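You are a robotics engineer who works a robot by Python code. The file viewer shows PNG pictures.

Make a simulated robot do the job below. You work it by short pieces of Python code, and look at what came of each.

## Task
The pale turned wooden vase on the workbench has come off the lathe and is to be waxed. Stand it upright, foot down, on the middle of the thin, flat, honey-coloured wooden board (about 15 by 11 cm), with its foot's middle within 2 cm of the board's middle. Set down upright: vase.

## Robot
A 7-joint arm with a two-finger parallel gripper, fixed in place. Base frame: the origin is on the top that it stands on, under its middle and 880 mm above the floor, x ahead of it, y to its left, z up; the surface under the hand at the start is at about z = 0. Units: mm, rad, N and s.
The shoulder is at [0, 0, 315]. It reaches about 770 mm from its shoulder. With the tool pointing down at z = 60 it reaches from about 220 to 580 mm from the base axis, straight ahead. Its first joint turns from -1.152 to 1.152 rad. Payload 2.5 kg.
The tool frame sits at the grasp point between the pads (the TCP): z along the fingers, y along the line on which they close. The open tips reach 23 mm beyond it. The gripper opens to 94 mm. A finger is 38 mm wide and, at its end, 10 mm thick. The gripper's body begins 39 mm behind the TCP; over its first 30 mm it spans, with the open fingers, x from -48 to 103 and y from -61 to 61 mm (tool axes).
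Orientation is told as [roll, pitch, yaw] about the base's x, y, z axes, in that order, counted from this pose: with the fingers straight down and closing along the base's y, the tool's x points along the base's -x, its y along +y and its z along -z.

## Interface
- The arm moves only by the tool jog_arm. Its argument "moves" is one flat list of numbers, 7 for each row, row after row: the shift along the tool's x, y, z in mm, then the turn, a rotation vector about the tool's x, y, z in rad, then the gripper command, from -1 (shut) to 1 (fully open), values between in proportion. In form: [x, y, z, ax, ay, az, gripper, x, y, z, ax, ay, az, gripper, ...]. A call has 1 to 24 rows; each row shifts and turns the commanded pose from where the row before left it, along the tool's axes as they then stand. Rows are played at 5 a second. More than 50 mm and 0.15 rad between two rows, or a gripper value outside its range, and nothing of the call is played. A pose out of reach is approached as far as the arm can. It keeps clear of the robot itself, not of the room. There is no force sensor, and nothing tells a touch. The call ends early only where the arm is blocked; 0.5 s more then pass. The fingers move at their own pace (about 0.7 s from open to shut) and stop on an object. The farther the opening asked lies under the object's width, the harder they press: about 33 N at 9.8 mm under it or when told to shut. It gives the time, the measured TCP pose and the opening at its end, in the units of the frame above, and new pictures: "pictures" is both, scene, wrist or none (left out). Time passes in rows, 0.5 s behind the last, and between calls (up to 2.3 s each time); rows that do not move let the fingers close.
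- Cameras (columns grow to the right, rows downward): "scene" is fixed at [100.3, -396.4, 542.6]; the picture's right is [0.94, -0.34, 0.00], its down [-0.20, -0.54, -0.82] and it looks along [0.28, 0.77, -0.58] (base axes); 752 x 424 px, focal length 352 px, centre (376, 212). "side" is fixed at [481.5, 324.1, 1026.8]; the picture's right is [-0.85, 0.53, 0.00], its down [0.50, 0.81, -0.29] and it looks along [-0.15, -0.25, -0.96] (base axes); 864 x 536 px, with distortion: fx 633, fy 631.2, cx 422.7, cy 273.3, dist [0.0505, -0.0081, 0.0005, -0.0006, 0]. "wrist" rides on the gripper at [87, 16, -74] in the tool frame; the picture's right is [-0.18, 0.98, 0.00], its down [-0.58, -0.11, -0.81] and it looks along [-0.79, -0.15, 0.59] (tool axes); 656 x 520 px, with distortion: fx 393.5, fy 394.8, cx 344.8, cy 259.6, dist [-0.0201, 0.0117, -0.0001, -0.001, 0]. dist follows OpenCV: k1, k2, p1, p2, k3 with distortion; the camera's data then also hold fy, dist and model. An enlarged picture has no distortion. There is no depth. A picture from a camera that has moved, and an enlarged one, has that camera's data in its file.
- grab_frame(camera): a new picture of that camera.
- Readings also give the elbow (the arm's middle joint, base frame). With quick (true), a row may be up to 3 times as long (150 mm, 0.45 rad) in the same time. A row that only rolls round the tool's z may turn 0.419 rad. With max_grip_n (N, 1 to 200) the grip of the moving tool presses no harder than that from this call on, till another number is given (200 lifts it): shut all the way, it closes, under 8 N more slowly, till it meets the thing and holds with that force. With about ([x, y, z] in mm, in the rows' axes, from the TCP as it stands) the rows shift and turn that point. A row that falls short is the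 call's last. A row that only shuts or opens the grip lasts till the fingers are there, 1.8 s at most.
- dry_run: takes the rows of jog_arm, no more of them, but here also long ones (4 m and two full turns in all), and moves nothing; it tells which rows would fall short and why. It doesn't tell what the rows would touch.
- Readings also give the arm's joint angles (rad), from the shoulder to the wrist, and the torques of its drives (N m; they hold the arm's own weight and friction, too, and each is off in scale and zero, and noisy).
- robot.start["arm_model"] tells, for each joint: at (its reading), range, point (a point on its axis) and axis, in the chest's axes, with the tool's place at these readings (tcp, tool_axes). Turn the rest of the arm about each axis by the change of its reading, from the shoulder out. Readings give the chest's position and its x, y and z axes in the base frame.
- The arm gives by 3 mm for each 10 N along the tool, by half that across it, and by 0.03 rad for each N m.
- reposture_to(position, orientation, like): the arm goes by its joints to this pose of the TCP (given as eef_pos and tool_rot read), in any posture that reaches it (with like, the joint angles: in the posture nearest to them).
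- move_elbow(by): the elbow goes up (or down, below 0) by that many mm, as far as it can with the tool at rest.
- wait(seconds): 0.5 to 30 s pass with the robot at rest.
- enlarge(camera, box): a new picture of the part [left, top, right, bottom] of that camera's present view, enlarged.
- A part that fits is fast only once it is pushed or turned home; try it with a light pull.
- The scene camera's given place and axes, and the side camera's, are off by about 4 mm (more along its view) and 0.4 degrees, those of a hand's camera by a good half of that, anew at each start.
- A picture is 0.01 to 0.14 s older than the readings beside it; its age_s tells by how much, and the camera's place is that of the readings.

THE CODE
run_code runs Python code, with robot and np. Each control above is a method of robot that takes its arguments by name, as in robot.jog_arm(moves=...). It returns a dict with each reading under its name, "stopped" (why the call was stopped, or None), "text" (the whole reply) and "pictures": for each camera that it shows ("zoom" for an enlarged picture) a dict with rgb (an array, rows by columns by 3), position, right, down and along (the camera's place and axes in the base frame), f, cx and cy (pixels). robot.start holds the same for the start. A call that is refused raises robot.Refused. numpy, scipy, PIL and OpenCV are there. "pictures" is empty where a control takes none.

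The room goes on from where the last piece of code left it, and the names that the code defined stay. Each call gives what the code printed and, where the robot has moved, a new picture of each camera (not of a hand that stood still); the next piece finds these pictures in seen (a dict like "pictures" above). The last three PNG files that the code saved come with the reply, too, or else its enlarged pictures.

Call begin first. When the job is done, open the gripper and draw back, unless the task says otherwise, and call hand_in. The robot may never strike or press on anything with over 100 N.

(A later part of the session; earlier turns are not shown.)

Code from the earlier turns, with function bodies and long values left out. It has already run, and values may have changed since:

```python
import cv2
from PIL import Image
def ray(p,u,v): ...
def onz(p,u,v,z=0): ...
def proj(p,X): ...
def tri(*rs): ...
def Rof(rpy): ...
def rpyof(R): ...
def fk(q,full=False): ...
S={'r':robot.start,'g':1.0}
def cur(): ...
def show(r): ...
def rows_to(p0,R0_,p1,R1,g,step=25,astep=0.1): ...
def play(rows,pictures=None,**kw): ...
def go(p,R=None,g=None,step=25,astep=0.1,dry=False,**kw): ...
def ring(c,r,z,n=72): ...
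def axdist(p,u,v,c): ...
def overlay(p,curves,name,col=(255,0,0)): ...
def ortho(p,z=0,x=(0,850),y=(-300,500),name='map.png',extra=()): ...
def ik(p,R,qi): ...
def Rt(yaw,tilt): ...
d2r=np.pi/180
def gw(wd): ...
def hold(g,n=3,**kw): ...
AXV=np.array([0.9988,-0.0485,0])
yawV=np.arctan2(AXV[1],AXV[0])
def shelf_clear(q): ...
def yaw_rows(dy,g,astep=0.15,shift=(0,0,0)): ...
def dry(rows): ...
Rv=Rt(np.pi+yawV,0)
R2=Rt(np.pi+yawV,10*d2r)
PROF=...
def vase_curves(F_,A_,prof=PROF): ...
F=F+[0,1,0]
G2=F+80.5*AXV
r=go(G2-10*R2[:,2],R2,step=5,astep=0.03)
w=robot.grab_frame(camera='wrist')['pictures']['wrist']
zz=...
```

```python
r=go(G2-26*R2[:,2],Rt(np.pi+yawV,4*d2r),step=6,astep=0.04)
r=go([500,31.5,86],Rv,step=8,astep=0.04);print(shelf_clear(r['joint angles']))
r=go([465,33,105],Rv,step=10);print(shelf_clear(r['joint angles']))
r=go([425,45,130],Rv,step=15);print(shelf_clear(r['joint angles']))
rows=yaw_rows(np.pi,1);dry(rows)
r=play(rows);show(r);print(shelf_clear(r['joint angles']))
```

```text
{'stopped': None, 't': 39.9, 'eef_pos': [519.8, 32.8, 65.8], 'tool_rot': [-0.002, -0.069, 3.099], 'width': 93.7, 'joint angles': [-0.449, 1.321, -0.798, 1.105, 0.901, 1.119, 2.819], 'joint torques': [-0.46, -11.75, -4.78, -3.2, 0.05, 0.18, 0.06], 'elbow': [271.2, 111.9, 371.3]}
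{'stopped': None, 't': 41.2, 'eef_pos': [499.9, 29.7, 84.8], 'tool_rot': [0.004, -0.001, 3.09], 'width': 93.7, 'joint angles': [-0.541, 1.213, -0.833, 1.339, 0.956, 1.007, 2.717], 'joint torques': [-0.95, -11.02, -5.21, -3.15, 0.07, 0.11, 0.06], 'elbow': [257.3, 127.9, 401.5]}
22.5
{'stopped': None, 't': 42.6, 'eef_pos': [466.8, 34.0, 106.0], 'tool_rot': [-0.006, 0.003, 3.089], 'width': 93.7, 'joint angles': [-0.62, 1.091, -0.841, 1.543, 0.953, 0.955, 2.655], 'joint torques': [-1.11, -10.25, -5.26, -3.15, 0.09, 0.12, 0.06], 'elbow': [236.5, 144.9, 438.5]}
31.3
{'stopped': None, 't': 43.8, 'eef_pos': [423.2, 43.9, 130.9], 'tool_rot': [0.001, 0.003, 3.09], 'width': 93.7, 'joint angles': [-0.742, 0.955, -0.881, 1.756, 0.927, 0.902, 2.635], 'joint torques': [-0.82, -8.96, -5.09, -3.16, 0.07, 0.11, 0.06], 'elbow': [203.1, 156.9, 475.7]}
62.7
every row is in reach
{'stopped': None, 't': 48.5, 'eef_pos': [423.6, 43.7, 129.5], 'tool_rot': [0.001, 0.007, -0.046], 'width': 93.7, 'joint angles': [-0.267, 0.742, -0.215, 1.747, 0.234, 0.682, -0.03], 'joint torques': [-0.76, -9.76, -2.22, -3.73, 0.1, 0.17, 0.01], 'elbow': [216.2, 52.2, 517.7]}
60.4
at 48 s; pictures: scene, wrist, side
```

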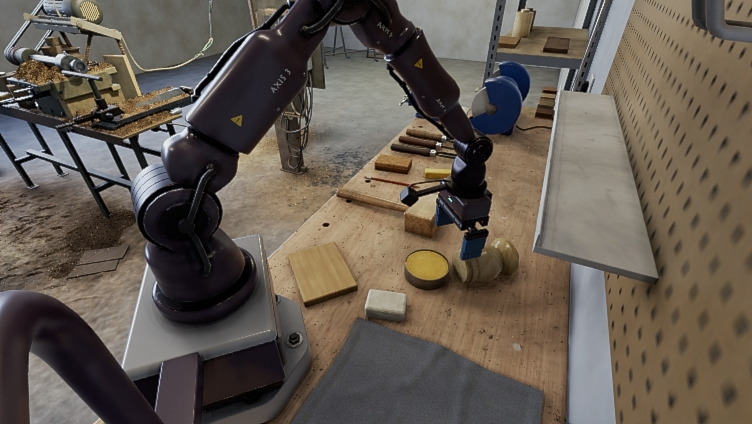

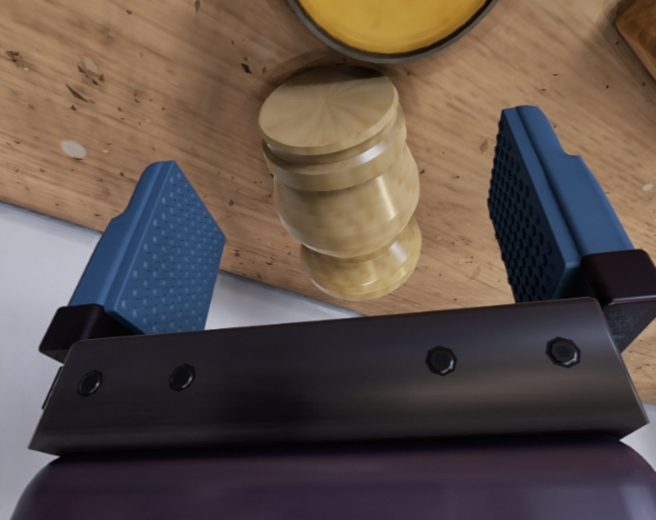

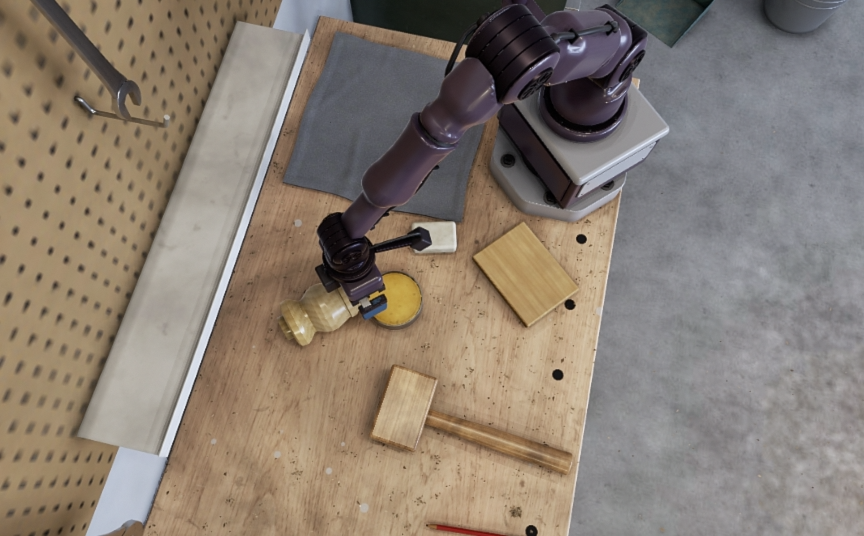

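```python
R3=Rt(yawV,15*d2r);G3=F+57*AXV;print(G3)
r=go(G3-75*R3[:,2],R3,step=12,astep=0.06);print(shelf_clear(r['joint angles']))
w=robot.grab_frame(camera='wrist')['pictures']['wrist']
overlay(w,vase_curves(F,AXV),'o1.png')
zz=robot.enlarge(camera='wrist',box=[200,0,480,222])['pictures']['zoom'];Image.fromarray(zz['rgb']).save('z.png')
q=np.array(r['joint angles'])
for p,R in [(G3-7.5*R3[:,2],R3),([400,80,95],R3),([320,165,95],Rt(0.2,0)),([280,165,115],Rt(0.2,-40*d2r)),([240,160,115],Rt(0.2,-75*d2r)),([179,150,85],Rt(0.2,-75*d2r)),([260,165,105],Rt(0.2,-75*d2r))]:
    q,e=ik(np.array(p,float),R,q);print(q,round(e,2),fk(q,True)[2][[3,5]].round().tolist())
```

```text
[490.332  32.236  40.   ]
{'stopped': None, 't': 49.8, 'eef_pos': [471.1, 34.5, 111.3], 'tool_rot': [-0.005, -0.261, -0.053], 'width': 93.7, 'joint angles': [-0.236, 0.799, -0.195, 1.733, 0.258, 0.374, -0.059], 'joint torques': [-0.89, -10.52, -2.3, -3.66, 0.14, -0.12, 0.0], 'elbow': [227.5, 48.6, 505.7]}
58.7
[-0.185  1.001 -0.145  1.604  0.273  0.292 -0.081] 0.0 [[264.0, 45.0, 454.0], [444.0, 34.0, 212.0]]
[-0.399  0.727 -0.201  2.007  0.308  0.175  0.017] 0.0 [[205.0, 80.0, 521.0], [356.0, 82.0, 260.0]]
[-0.612  0.697 -0.157  2.031  0.242  0.431  0.071] 0.0 [[178.0, 119.0, 527.0], [320.0, 165.0, 266.0]]
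[-0.527  0.878 -0.101  1.708  0.24   1.257  0.078] 0.0 [[217.0, 122.0, 485.0], [388.0, 187.0, 246.0]]
[-0.475  1.144 -0.036  1.525  0.265  1.774  0.091] 0.0 [[254.0, 129.0, 414.0], [402.0, 193.0, 159.0]]
[-0.508  1.148 -0.016  1.741  0.294  1.555  0.061] 0.0 [[250.0, 138.0, 413.0], [341.0, 183.0, 129.0]]
[-0.467  1.212 -0.039  1.401  0.263  1.83   0.099] 0.0 [[261.0, 129.0, 394.0], [422.0, 198.0, 149.0]]
at 50 s; pictures: scene, wrist, side, o1.png, z.png
```

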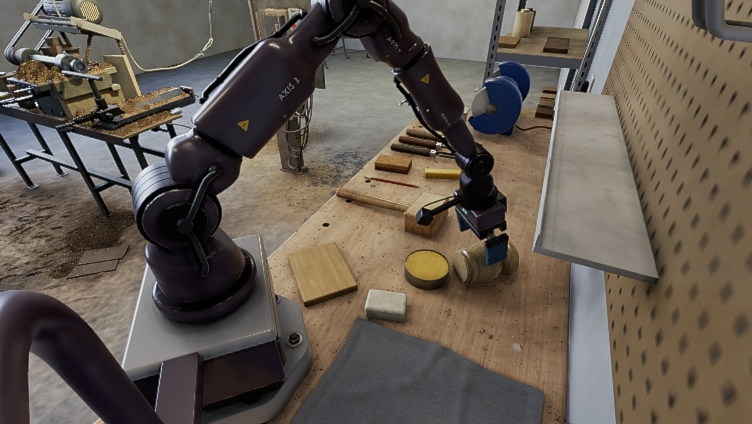

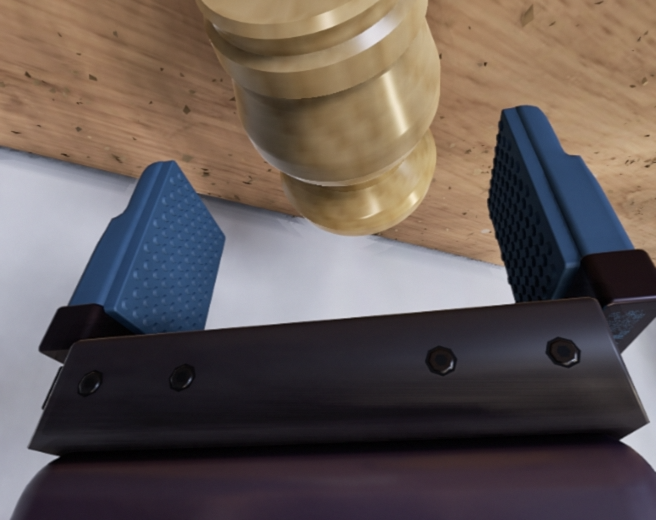

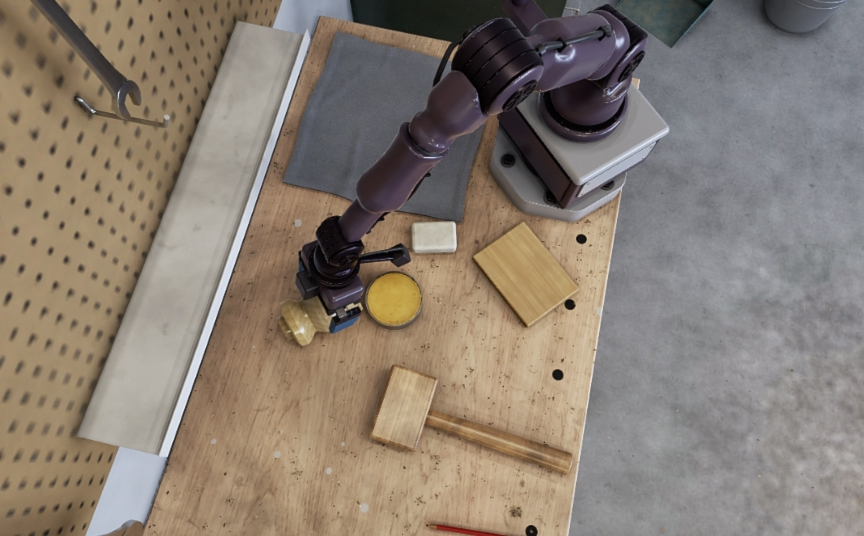

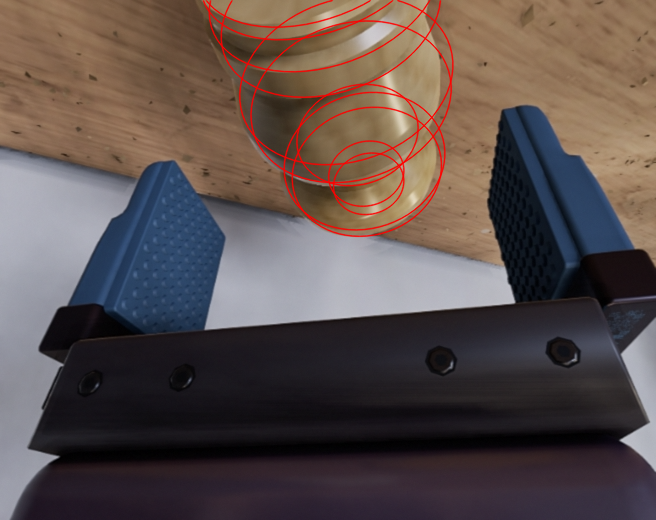

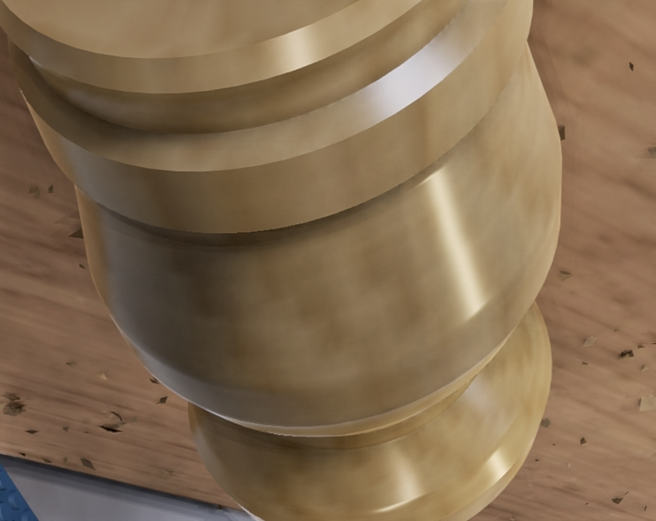

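```python
F=F-[0,0.75,0];G3=F+57*AXV
r=go(G3-30*R3[:,2],R3,step=8)
r=go(G3-8*R3[:,2],R3,step=4);print(G3-8*R3[:,2])
w=robot.grab_frame(camera='wrist')['pictures']['wrist']
overlay(w,vase_curves(F,AXV),'o1.png')
zz=robot.enlarge(camera='scene',box=[420,200,540,300])['pictures']['zoom'];Image.fromarray(zz['rgb']).save('z.png')
zz=robot.enlarge(camera='side',box=[250,240,420,370])['pictures']['zoom'];Image.fromarray(zz['rgb']).save('z2.png')
```

```text
{'stopped': None, 't': 51.3, 'eef_pos': [482.0, 32.1, 70.2], 'tool_rot': [0.004, -0.262, -0.047], 'width': 93.7, 'joint angles': [-0.185, 0.93, -0.148, 1.655, 0.271, 0.314, -0.089], 'joint torques': [-1.38, -11.2, -1.84, -3.44, 0.23, -0.29, 0.01], 'elbow': [252.2, 42.0, 473.5]}
{'stopped': None, 't': 53.0, 'eef_pos': [488.9, 32.3, 47.7], 'tool_rot': [0.005, -0.262, -0.047], 'width': 93.7, 'joint angles': [-0.175, 1.0, -0.136, 1.604, 0.272, 0.291, -0.091], 'joint torques': [-0.76, -10.94, -2.13, -3.85, 0.16, -0.13, 0.0], 'elbow': [263.8, 40.2, 453.2]}
[488.263  31.586  47.727]
at 53 s; pictures: scene, wrist, side, o1.png, z.png, z2.png
```

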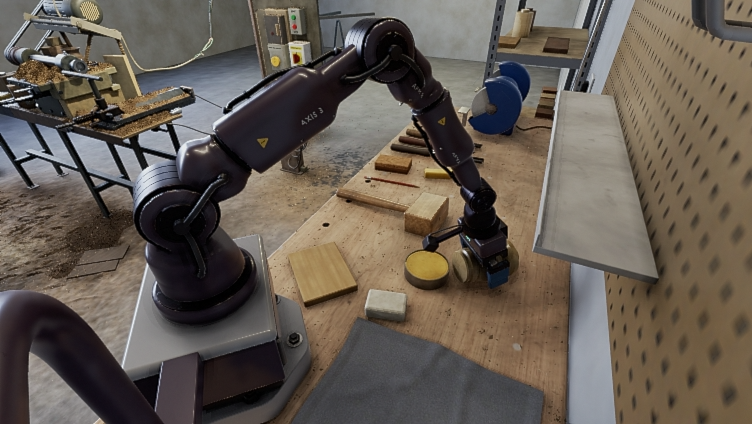

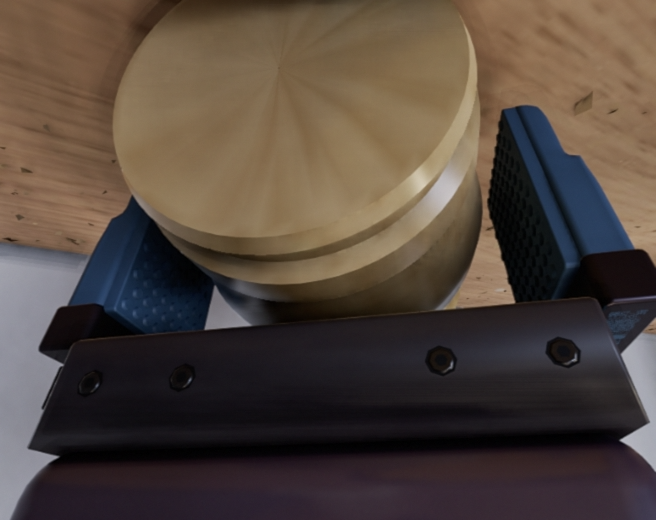

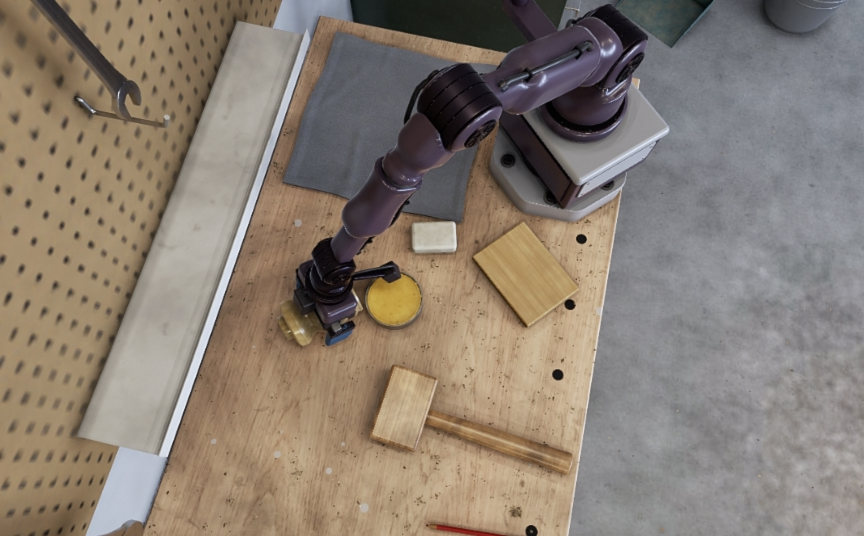

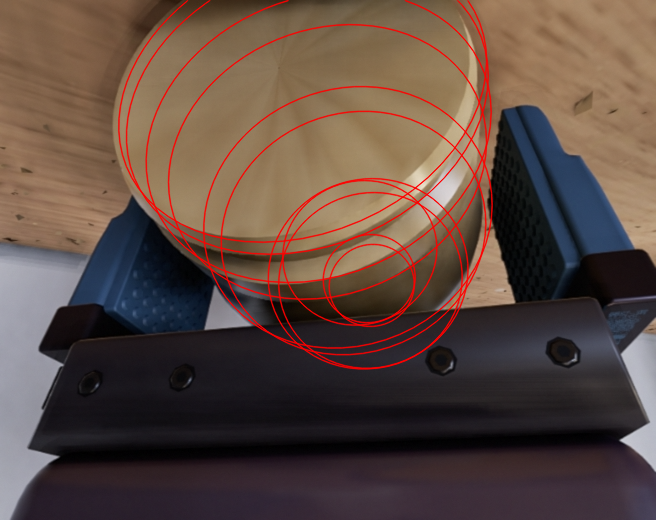

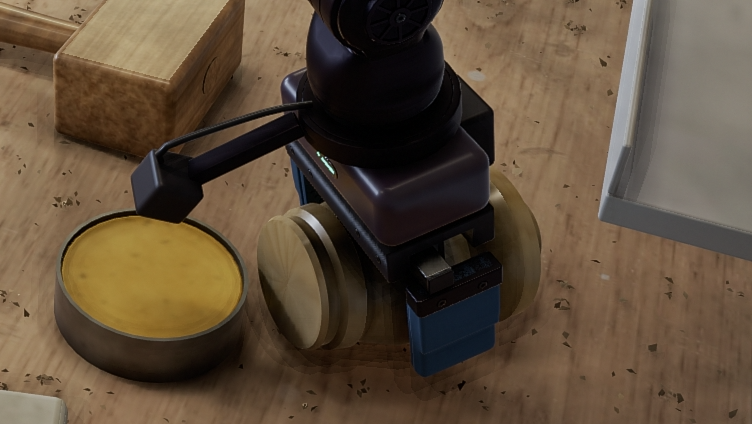

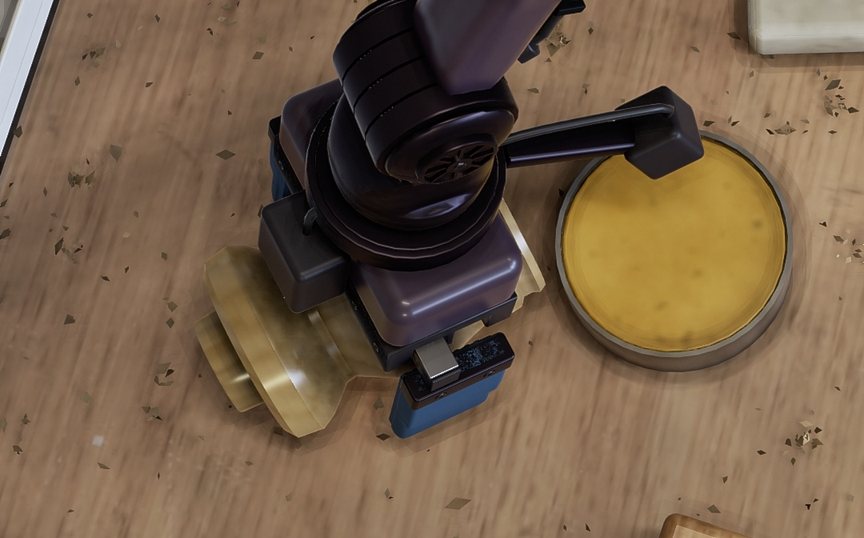

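```python
r=play([[0,-0.5,1.2,0,0,0,1]]);show(r)
for wd in (87,82,77):
    r=hold(gw(wd),2)
r=hold(-1,3)
def wr(): return robot.grab_frame(camera='wrist')['pictures']['wrist']
def shift_px(a,b):
    A=cv2.GaussianBlur(cv2.cvtColor(a['rgb'],cv2.COLOR_RGB2GRAY),(0,0),1.2).astype(np.float32);B=cv2.GaussianBlur(cv2.cvtColor(b['rgb'],cv2.COLOR_RGB2GRAY),(0,0),1.2).astype(np.float32)
    out=[]
    for (x0,y0,x1,y1) in [(220,20,340,120),(230,210,380,295)]:
        m=cv2.matchTemplate(B[y0-18:y1+18,x0-18:x1+18],A[y0:y1,x0:x1],cv2.TM_CCOEFF_NORMED);_,v,_,l=cv2.minMaxLoc(m);out.append((l[0]-18,l[1]-18,round(v,2)))
    return out
wA=wr();pG,RG=cur()
r=go(pG+[0,0,7],R3,step=3);wB=wr();print(shift_px(wA,wB))
for i in range(3):
    r=robot.wait(seconds=3);S['r']=r;print(r['width'],r['joint torques'],shift_px(wB,wr()))
```

```text
{'stopped': None, 't': 53.5, 'eef_pos': [488.7, 30.9, 46.4], 'tool_rot': [0.005, -0.26, -0.047], 'width': 93.7, 'joint angles': [-0.173, 1.005, -0.136, 1.599, 0.272, 0.291, -0.091], 'joint torques': [-0.9, -11.23, -1.83, -3.66, 0.2, -0.28, 0.0], 'elbow': [264.6, 42.9, 452.1]}
{'stopped': None, 't': 54.3, 'eef_pos': [488.7, 31.0, 46.3], 'tool_rot': [0.005, -0.26, -0.047], 'width': 86.7, 'joint angles': [-0.173, 1.005, -0.134, 1.599, 0.272, 0.291, -0.091], 'joint torques': [-1.02, -11.44, -2.05, -3.4, 0.18, -0.2, 0.01], 'elbow': [264.6, 42.9, 452.1]}
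{'stopped': None, 't': 55.1, 'eef_pos': [488.7, 31.0, 46.3], 'tool_rot': [0.005, -0.26, -0.047], 'width': 81.7, 'joint angles': [-0.173, 1.005, -0.134, 1.599, 0.272, 0.291, -0.091], 'joint torques': [-1.03, -11.38, -2.11, -3.43, 0.18, -0.19, 0.01], 'elbow': [264.6, 42.9, 452.1]}
{'stopped': None, 't': 55.9, 'eef_pos': [488.7, 31.0, 46.2], 'tool_rot': [0.005, -0.26, -0.047], 'width': 79.8, 'joint angles': [-0.173, 1.005, -0.134, 1.599, 0.272, 0.291, -0.091], 'joint torques': [-0.98, -11.41, -2.06, -3.44, 0.17, -0.22, 0.02], 'elbow': [264.6, 42.9, 452.1]}
{'stopped': None, 't': 56.9, 'eef_pos': [488.7, 31.0, 46.2], 'tool_rot': [0.005, -0.26, -0.047], 'width': 79.6, 'joint angles': [-0.173, 1.005, -0.134, 1.599, 0.272, 0.291, -0.091], 'joint torques': [-1.03, -11.36, -2.04, -3.36, 0.18, -0.2, 0.02], 'elbow': [264.6, 42.9, 452.1]}
{'stopped': None, 't': 58.0, 'eef_pos': [488.8, 30.2, 53.1], 'tool_rot': [-0.005, -0.265, -0.041], 'width': 79.6, 'joint angles': [-0.19, 0.986, -0.152, 1.611, 0.267, 0.298, -0.082], 'joint torques': [-1.37, -13.04, -2.5, -3.84, 0.15, -0.32, 0.04], 'elbow': [259.6, 45.5, 457.9]}
[(0, -1, 0.95), (0, 0, 1.0)]
79.6 [-1.06, -12.81, -2.26, -4.14, 0.17, -0.37, 0.01] [(0, 0, 1.0), (0, 0, 1.0)]
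79.6 [-1.1, -12.82, -2.33, -4.11, 0.17, -0.37, 0.01] [(0, 0, 1.0), (0, 0, 1.0)]
79.6 [-1.04, -12.8, -2.28, -4.18, 0.18, -0.36, 0.01] [(0, 0, 1.0), (0, 0, 1.0)]
at 67 s; pictures: scene, wrist, side
```

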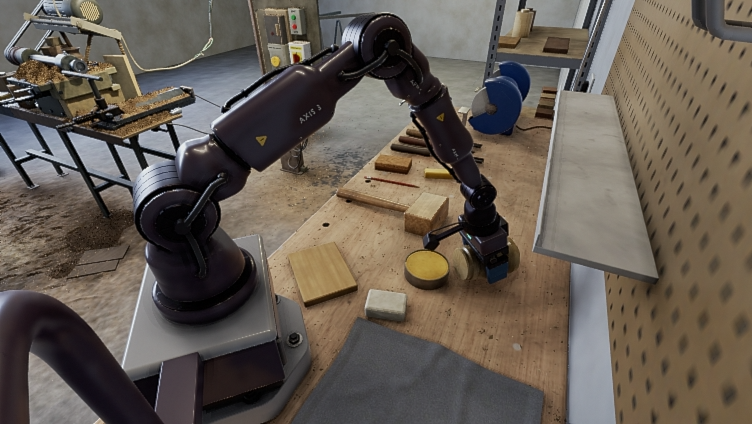

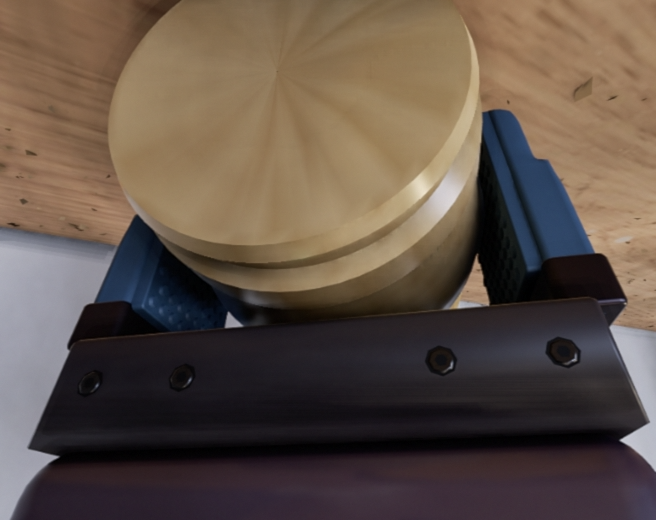

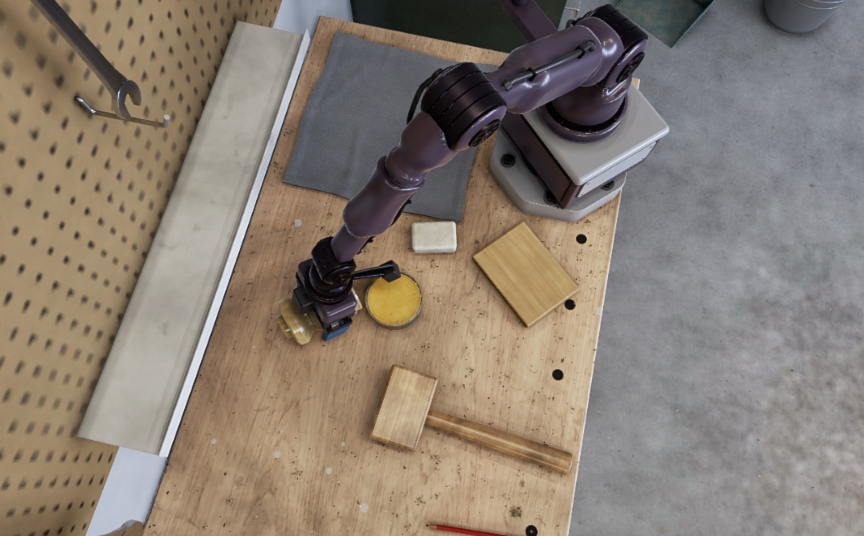

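```python
def leg(p,R,step=8,astep=0.05):
    r=go(p,R,step=step,astep=astep);s=shift_px(wB,wr());print('   grip',r['width'],s)
    ok=(not r['stopped']) and abs(r['width']-79.6)<0.8 and max(abs(s[1][0]),abs(s[1][1]))<=4
    if not ok: print('CHECK')
    return ok
for p,R in [([485,31,90],R3),([430,50,90],R3),([370,90,90],Rt(0.0,15*d2r)),([300,150,90],Rt(0.1,10*d2r))]:
    if not leg(p,R):break
```

```text
{'stopped': None, 't': 68.4, 'eef_pos': [483.8, 31.0, 91.5], 'tool_rot': [-0.004, -0.265, -0.052], 'width': 79.6, 'joint angles': [-0.211, 0.88, -0.18, 1.665, 0.258, 0.354, -0.065], 'joint torques': [-1.12, -11.89, -2.61, -4.5, 0.15, -0.24, 0.06], 'elbow': [245.8, 47.0, 485.0]}
   grip 79.6 [(0, 1, 0.52), (0, 0, 1.0)]
{'stopped': None, 't': 70.4, 'eef_pos': [430.8, 51.0, 89.4], 'tool_rot': [0.005, -0.259, -0.054], 'width': 79.6, 'joint angles': [-0.264, 0.785, -0.159, 1.888, 0.274, 0.229, -0.042], 'joint torques': [-1.17, -11.1, -2.29, -3.85, 0.18, -0.28, 0.05], 'elbow': [222.2, 59.3, 509.1]}
   grip 79.6 [(0, 1, 0.55), (0, 0, 1.0)]
{'stopped': None, 't': 72.9, 'eef_pos': [371.0, 87.9, 89.9], 'tool_rot': [0.002, -0.258, 0.004], 'width': 79.6, 'joint angles': [-0.4, 0.696, -0.154, 2.11, 0.288, 0.096, 0.005], 'joint torques': [-0.71, -10.44, -1.9, -2.88, 0.1, -0.45, -0.02], 'elbow': [198.7, 78.0, 531.0]}
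   grip 79.6 [(0, 1, 0.49), (0, 0, 1.0)]
{'stopped': None, 't': 75.6, 'eef_pos': [298.9, 151.4, 89.5], 'tool_rot': [-0.004, -0.176, 0.097], 'width': 79.6, 'joint angles': [-0.681, 0.649, -0.192, 2.231, 0.332, 0.122, 0.112], 'joint torques': [-0.69, -9.19, -2.09, -2.84, 0.2, -0.16, 0.02], 'elbow': [161.4, 125.8, 537.0]}
   grip 79.6 [(0, 1, 0.5), (0, 0, 0.99)]
at 76 s; pictures: scene, wrist, side
```

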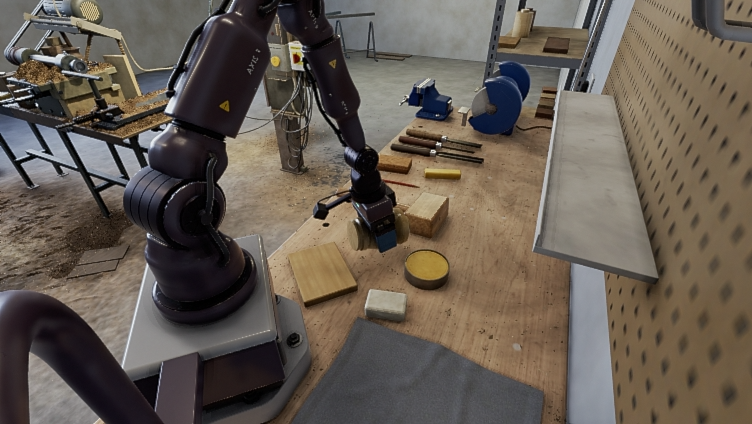

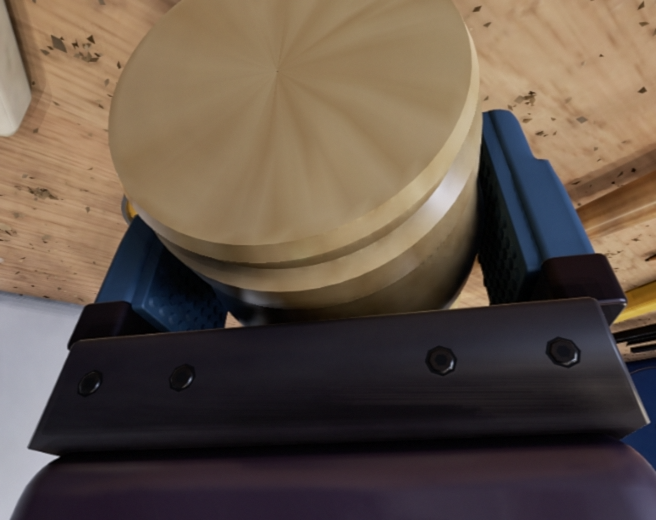

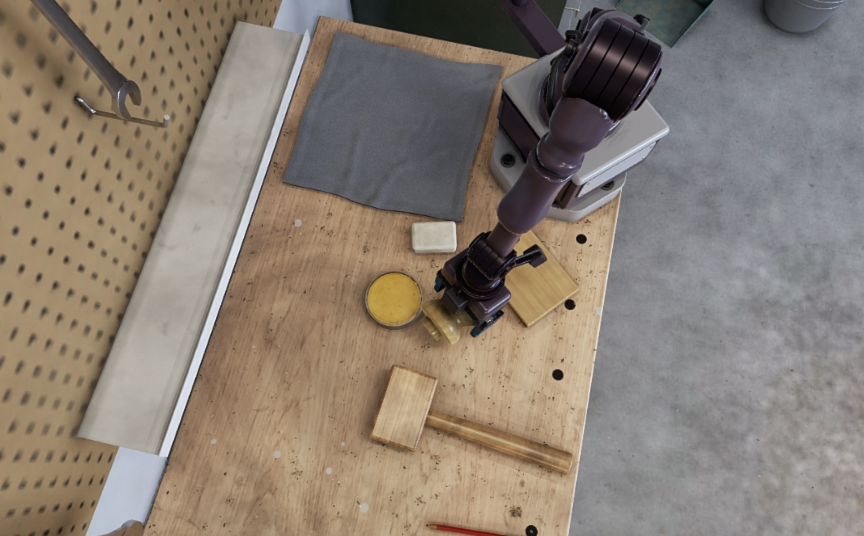

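```python
a_t=RG.T@(-AXV);a_t[1]=0;a_t/=np.linalg.norm(a_t)     # foot->top in tool axes
foot_t=RG.T@(F+125.4*AXV-pG);foot_t[1]=0
print(a_t,foot_t)
def cam_clear(q):
    p,R,pts,_=fk(np.array(q),True);c=p+R@[99,18,-85]
    return round(min(np.linalg.norm(c-(pts[3]+(pts[5]-pts[3])*t)) for t in np.linspace(0,1,40)),1)
B=np.array([171.6,148.1,14.4])
tiltP=-np.arccos(-a_t[2]);print(np.degrees(tiltP))
for yw in (0.1,-0.2,-0.5):
    q=np.array(S['r']['joint angles']);RP=Rt(yw,tiltP);pP=B-RP@foot_t;print(yw,RP@a_t,pP)
    for p,R in [([250,150,105],Rt(yw/2,-35*d2r)),(pP+[15,0,20],RP),(pP,RP),(pP-65*RP[:,2],RP)]:
        q,e=ik(np.array(p,float),R,q);print('  ',q,round(e,2),cam_clear(q),fk(q,True)[2][[3,5]].round().tolist())
```

```text
[ 0.966  0.    -0.257] [-66.059   0.     23.991]
-75.10369611496199
0.1 [-0.  0.  1.] [177.772 148.719  84.406]
   [-0.521  0.791 -0.12   1.93   0.337  1.038  0.097] 0.0 122.9 [[204.0, 112.0, 506.0], [348.0, 155.0, 245.0]]
   [-0.454  1.097 -0.023  1.749  0.337  1.597  0.08 ] 0.0 80.1 [[252.0, 121.0, 427.0], [357.0, 165.0, 148.0]]
   [-0.464  1.143 -0.014  1.768  0.349  1.532  0.068] 0.0 86.0 [[255.0, 126.0, 414.0], [342.0, 165.0, 128.0]]
   [-0.43   1.175 -0.037  1.53   0.318  1.737  0.104] 0.0 67.0 [[262.0, 118.0, 405.0], [405.0, 171.0, 145.0]]
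-0.2 [0. 0. 1.] [177.679 146.868  84.406]
   [-0.478  0.78  -0.111  1.956  0.409  1.012  0.151] 0.0 124.8 [[207.0, 103.0, 509.0], [348.0, 140.0, 245.0]]
   [-0.311  1.072  0.002  1.838  0.494  1.513  0.114] 0.0 90.3 [[264.0, 84.0, 434.0], [355.0, 114.0, 148.0]]
   [-0.318  1.123  0.009  1.857  0.504  1.448  0.088] 0.0 95.2 [[269.0, 88.0, 420.0], [340.0, 114.0, 128.0]]
   [-0.272  1.134 -0.029  1.653  0.452  1.641  0.133] 0.0 78.9 [[274.0, 75.0, 417.0], [401.0, 101.0, 145.0]]
-0.5 [ 0. -0.  1.] [177.043 145.126  84.406]
   [-0.436  0.768 -0.1    1.987  0.484  0.98   0.202] 0.0 126.8 [[208.0, 93.0, 512.0], [345.0, 126.0, 245.0]]
   [-0.169  1.045  0.028  1.954  0.659  1.407  0.109] 0.0 100.3 [[270.0, 46.0, 441.0], [337.0, 66.0, 148.0]]
   [-0.172  1.102  0.033  1.97   0.67   1.346  0.068] 0.0 104.2 [[276.0, 48.0, 426.0], [322.0, 66.0, 128.0]]
   [-0.117  1.089 -0.024  1.806  0.589  1.526  0.122] 0.0 90.1 [[277.0, 31.0, 429.0], [377.0, 36.0, 145.0]]
at 76 s; pictures: none, as the robot has not moved
```

```python
RP=Rt(-0.2,tiltP);pP=B-RP@foot_t
path=[([280,150,104],Rt(0.0,-10*d2r)),([250,148,106],Rt(-0.1,-35*d2r)),([215,147,108],Rt(-0.2,-60*d2r)),(pP+[0,0,16],RP)]
p,R=cur();rows=[]
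for pp,RR in path: rows+=rows_to(p,R,np.array(pp,float),RR,-1,45,0.14);p,R=np.array(pp,float),RR
print(len(rows));dry(rows)
for pp,RR in path:
    if not leg(pp,RR):break
    print('   cam',cam_clear(S['r']['joint angles']))
zz=robot.enlarge(camera='scene',box=[260,180,440,320])['pictures']['zoom'];zA=zz
p,R=cur();fp=p+R@foot_t;up=R@a_t;print(fp,up)
overlay(zz,vase_curves(fp+125.4*up,-up),'z.png')
zz=robot.enlarge(camera='side',box=[440,190,620,340])['pictures']['zoom'];zB=zz
overlay(zz,vase_curves(fp+125.4*up,-up,[PROF[0],PROF[-1]]),'z2.png')
```

```text
13
every row is in reach
{'stopped': None, 't': 77.6, 'eef_pos': [280.9, 149.8, 103.6], 'tool_rot': [0.002, 0.172, 0.004], 'width': 79.6, 'joint angles': [-0.613, 0.654, -0.185, 2.096, 0.346, 0.581, 0.143], 'joint torques': [-0.89, -9.35, -1.64, -3.0, 0.27, 0.39, -0.02], 'elbow': [170.6, 113.3, 538.7]}
   grip 79.6 [(-1, 0, 0.5), (0, 0, 0.87)]
   cam 132.4
{'stopped': None, 't': 80.0, 'eef_pos': [249.0, 147.7, 107.4], 'tool_rot': [0.0, 0.609, -0.104], 'width': 79.6, 'joint angles': [-0.503, 0.777, -0.147, 1.96, 0.431, 1.023, 0.129], 'joint torques': [-1.14, -10.31, -1.52, -2.07, 0.34, 0.89, -0.04], 'elbow': [203.0, 105.3, 506.6]}
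   grip 79.6 [(0, 1, 0.29), (1, 0, 0.67)]
   cam 124.2
{'stopped': None, 't': 82.1, 'eef_pos': [215.3, 148.0, 106.4], 'tool_rot': [-0.002, 1.049, -0.199], 'width': 79.6, 'joint angles': [-0.38, 0.946, -0.072, 1.876, 0.499, 1.356, 0.117], 'joint torques': [-1.4, -9.92, -1.2, -1.61, 0.25, 1.47, 0.05], 'elbow': [240.3, 94.9, 469.7]}
   grip 79.6 [(0, 1, 0.7), (-1, 0, 0.67)]
   cam 103.6
{'stopped': None, 't': 83.8, 'eef_pos': [179.1, 146.1, 102.1], 'tool_rot': [0.011, 1.308, -0.192], 'width': 79.6, 'joint angles': [-0.337, 1.068, -0.016, 1.885, 0.518, 1.477, 0.08], 'joint torques': [-1.19, -10.17, -0.84, -0.04, 0.28, 1.54, 0.01], 'elbow': [262.3, 92.4, 436.2]}
   grip 79.6 [(0, 1, 0.5), (-2, 1, 0.72)]
   cam 92.5
[173.256 147.505  32.077] [-0.003 -0.002  1.   ]
at 84 s; pictures: scene, wrist, side, z.png, z2.png
```

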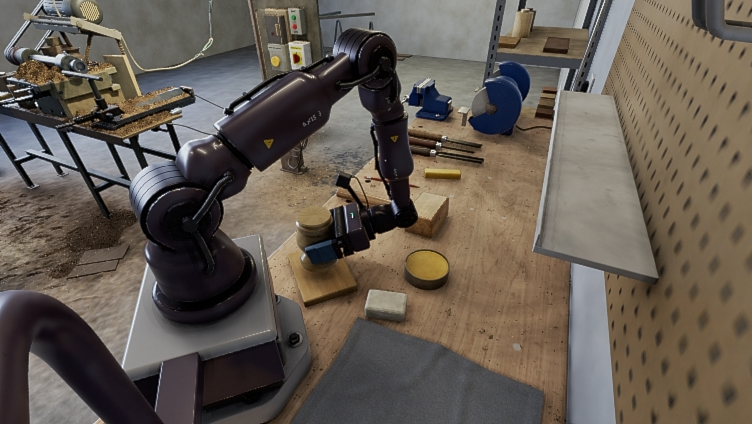

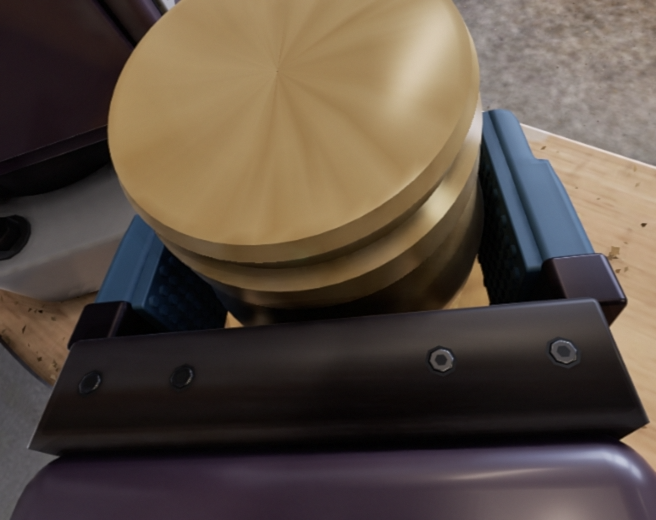

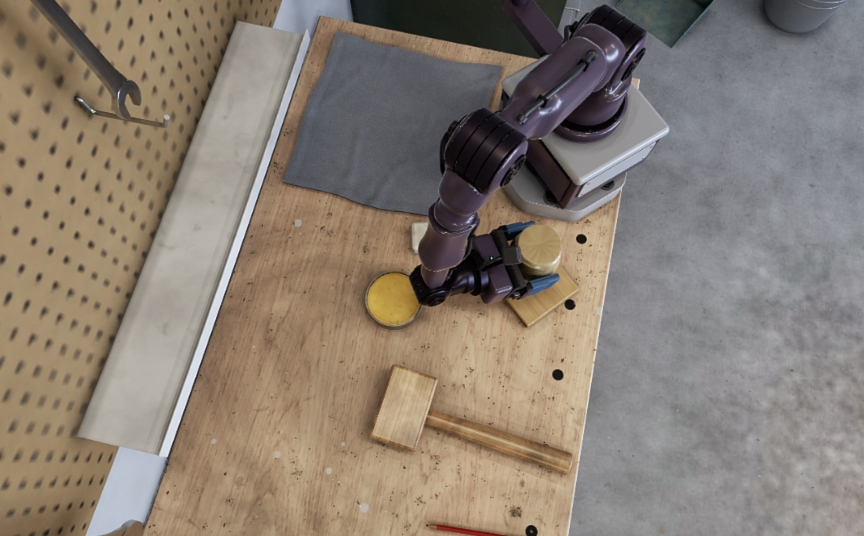

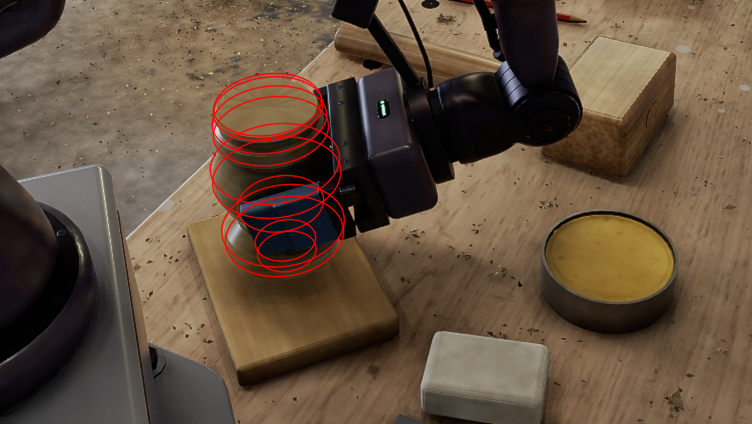

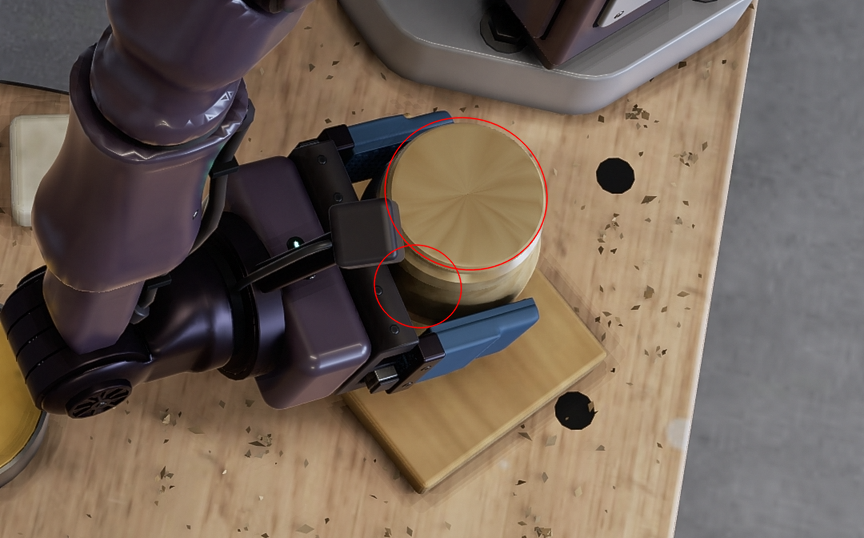

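```python
def dz(v,g=-1,n=1):
    p,R=cur();r=play([list(R.T@np.array(v,float)/n)+[0,0,0,g]]*n);p,R=cur()
    print((p+R@foot_t).round(1),(R@a_t).round(3),r['width'],r['joint torques'],r['stopped']);return r
dz([-1.5,0.6,-8],n=3);dz([0,0,-4],n=2)
t6=S['r']['joint torques'][5]
for i in range(7):
    r=dz([0,0,-1.2])
    if r['joint torques'][5]<t6-0.35:break
print(shift_px(wB,wr()))
```

```text
[170.7 148.5  23.1] [-0.003 -0.002  1.   ] 79.6 [-0.84, -9.65, -0.81, -0.55, 0.27, 1.59, -0.02] None
[171.9 149.   19.1] [-0.008 -0.001  1.   ] 79.6 [-1.01, -10.17, -0.72, -0.01, 0.3, 1.55, 0.02] None
[171.9 149.   19. ] [-0.008 -0.001  1.   ] 79.6 [-0.9, -8.67, -0.76, -0.73, 0.29, 1.35, -0.03] None
[171.6 149.1  19.1] [-0.003 -0.002  1.   ] 79.6 [-0.96, -7.76, -0.96, -1.05, 0.31, 0.58, -0.01] None
[(0, 1, 0.49), (-3, 1, 0.73)]
at 86 s; pictures: scene, wrist, side
```

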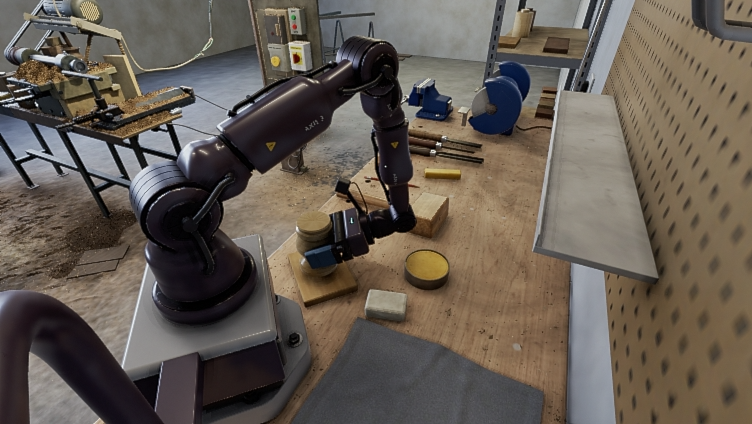

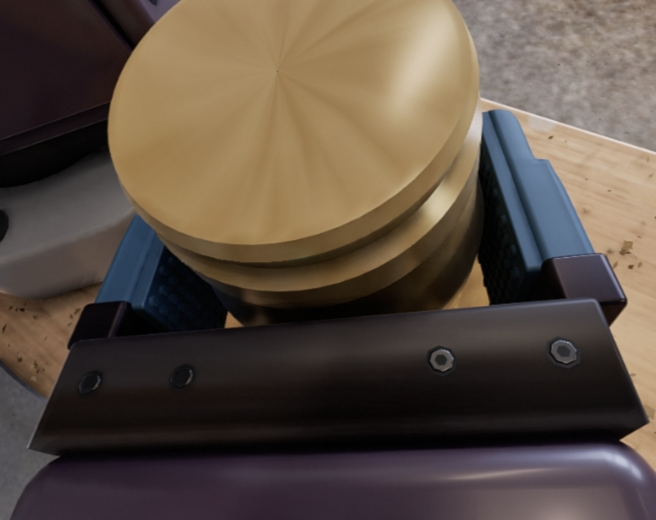

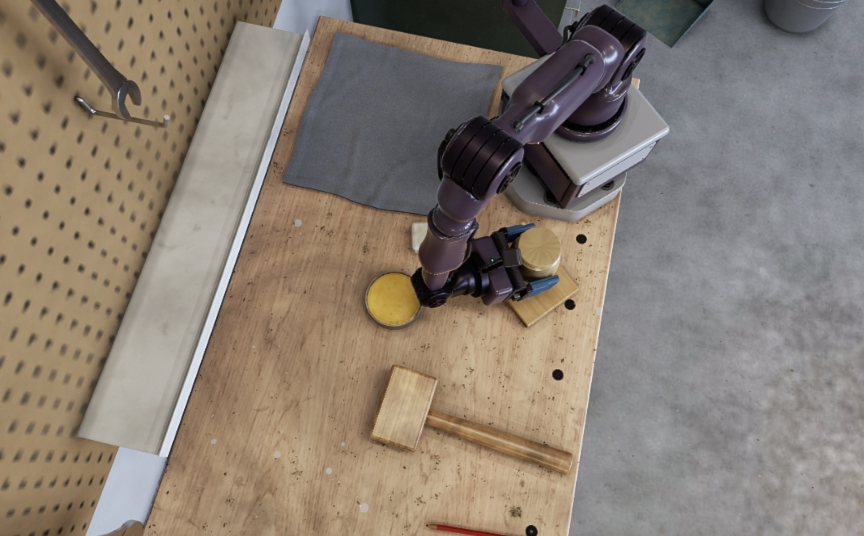

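```python
dz([0,0,0.6])
for wd in (77,83,88,94):
    r=hold(gw(wd),2)
r=robot.wait(seconds=1);S['r']=r;print(shift_px(wB,wr()))
```

```text
[171.5 149.2  19.1] [-0.002 -0.003  1.   ] 79.6 [-1.11, -8.45, -1.06, -0.85, 0.31, 0.6, 0.03] None
{'stopped': None, 't': 87.0, 'eef_pos': [177.4, 147.7, 89.1], 'tool_rot': [0.016, 1.308, -0.187], 'width': 79.7, 'joint angles': [-0.335, 1.107, -0.012, 1.869, 0.52, 1.459, 0.072], 'joint torques': [-1.14, -8.36, -1.06, -0.91, 0.31, 0.57, 0.01], 'elbow': [263.3, 93.2, 426.4]}
{'stopped': None, 't': 87.6, 'eef_pos': [176.9, 148.4, 87.7], 'tool_rot': [0.018, 1.308, -0.185], 'width': 82.8, 'joint angles': [-0.335, 1.112, -0.012, 1.864, 0.52, 1.457, 0.07], 'joint torques': [-1.09, -8.73, -0.98, -0.57, 0.25, 1.02, 0.0], 'elbow': [263.5, 94.6, 423.3]}
{'stopped': None, 't': 88.4, 'eef_pos': [176.9, 148.4, 87.6], 'tool_rot': [-0.017, 1.31, -0.217], 'width': 87.7, 'joint angles': [-0.339, 1.114, -0.014, 1.862, 0.52, 1.459, 0.079], 'joint torques': [-1.03, -9.17, -0.98, -0.49, 0.25, 1.09, 0.01], 'elbow': [263.6, 95.4, 421.1]}
{'stopped': None, 't': 89.2, 'eef_pos': [176.9, 148.4, 87.6], 'tool_rot': [-0.017, 1.31, -0.217], 'width': 93.9, 'joint angles': [-0.339, 1.114, -0.014, 1.862, 0.52, 1.459, 0.079], 'joint torques': [-1.0, -9.11, -1.02, -0.56, 0.24, 1.09, -0.01], 'elbow': [263.6, 95.4, 421.1]}
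[(-9, -10, 0.46), (-12, -5, 0.7)]
at 90 s; pictures: scene, wrist, side
```

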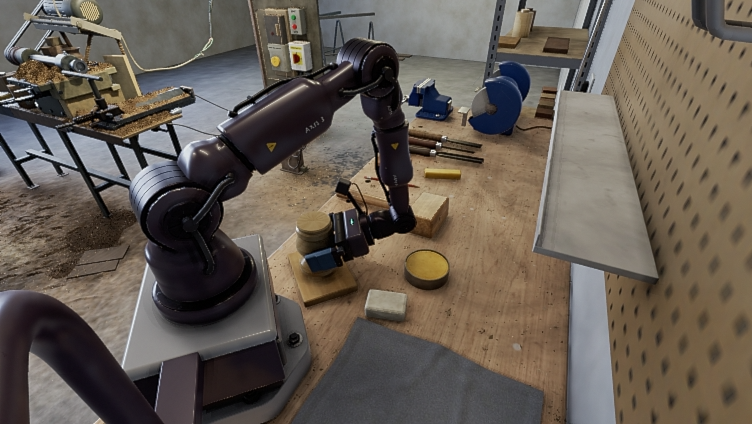

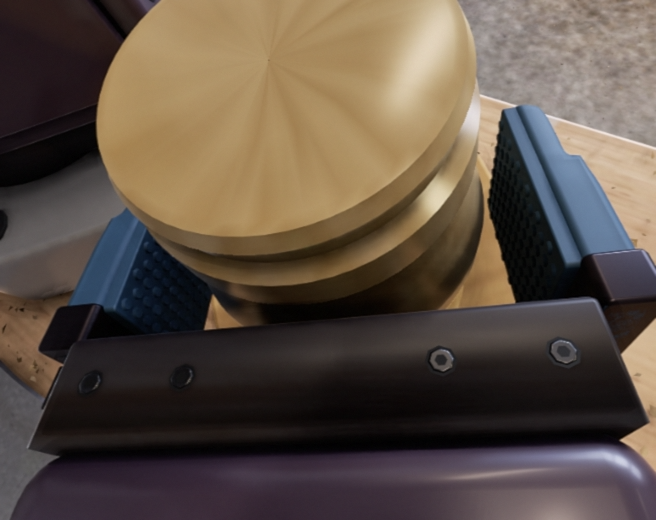

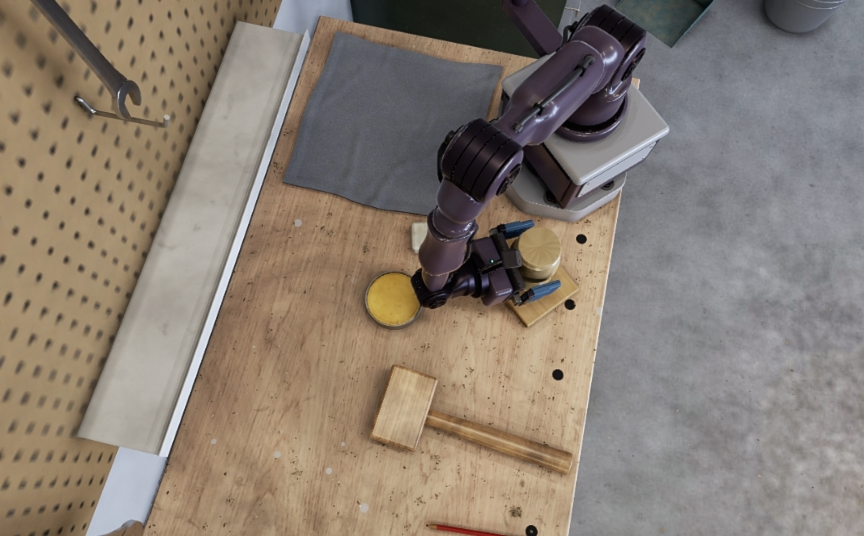

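```python
r=play([[0,0,-4,0,0,0,1]]*4+[[0,0,-8,0,0,0,1]]*7);show(r);print(cam_clear(r['joint angles']))
p,R=cur()
r=go(p+[50,-10,60],Rt(-0.2,-50*d2r),step=12,astep=0.07);print(cam_clear(r['joint angles']))
r=go([330,60,210],Rt(-0.3,-25*d2r),step=15,astep=0.07);print(shelf_clear(r['joint angles']))
r=robot.wait(seconds=2);S['r']=r
zA=robot.enlarge(camera='scene',box=[250,195,410,315])['pictures']['zoom']
zB=robot.enlarge(camera='side',box=[440,190,620,340])['pictures']['zoom']
```

```text
{'stopped': None, 't': 92.8, 'eef_pos': [243.2, 132.8, 107.7], 'tool_rot': [-0.019, 1.31, -0.217], 'width': 93.9, 'joint angles': [-0.293, 1.126, -0.066, 1.641, 0.466, 1.674, 0.12], 'joint torques': [-1.06, -10.48, -1.22, -1.44, 0.32, 1.08, 0.04], 'elbow': [270.5, 80.3, 419.3]}
75.2
{'stopped': None, 't': 94.6, 'eef_pos': [295.4, 122.4, 165.1], 'tool_rot': [0.01, 0.877, -0.196], 'width': 93.9, 'joint angles': [-0.332, 0.815, -0.148, 1.705, 0.407, 1.491, 0.162], 'joint torques': [-0.85, -10.39, -1.58, -3.1, 0.33, 0.97, 0.02], 'elbow': [226.8, 73.3, 497.7]}
93.4
{'stopped': None, 't': 96.4, 'eef_pos': [329.5, 60.6, 212.7], 'tool_rot': [0.003, 0.438, -0.296], 'width': 93.9, 'joint angles': [-0.319, 0.529, -0.276, 1.857, 0.307, 1.208, 0.176], 'joint torques': [-0.97, -8.12, -2.06, -3.75, 0.22, 0.61, -0.02], 'elbow': [165.2, 47.3, 559.0]}
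78.6
at 98 s; pictures: scene, wrist, side, 146_zoom.png, 147_zoom.png
```

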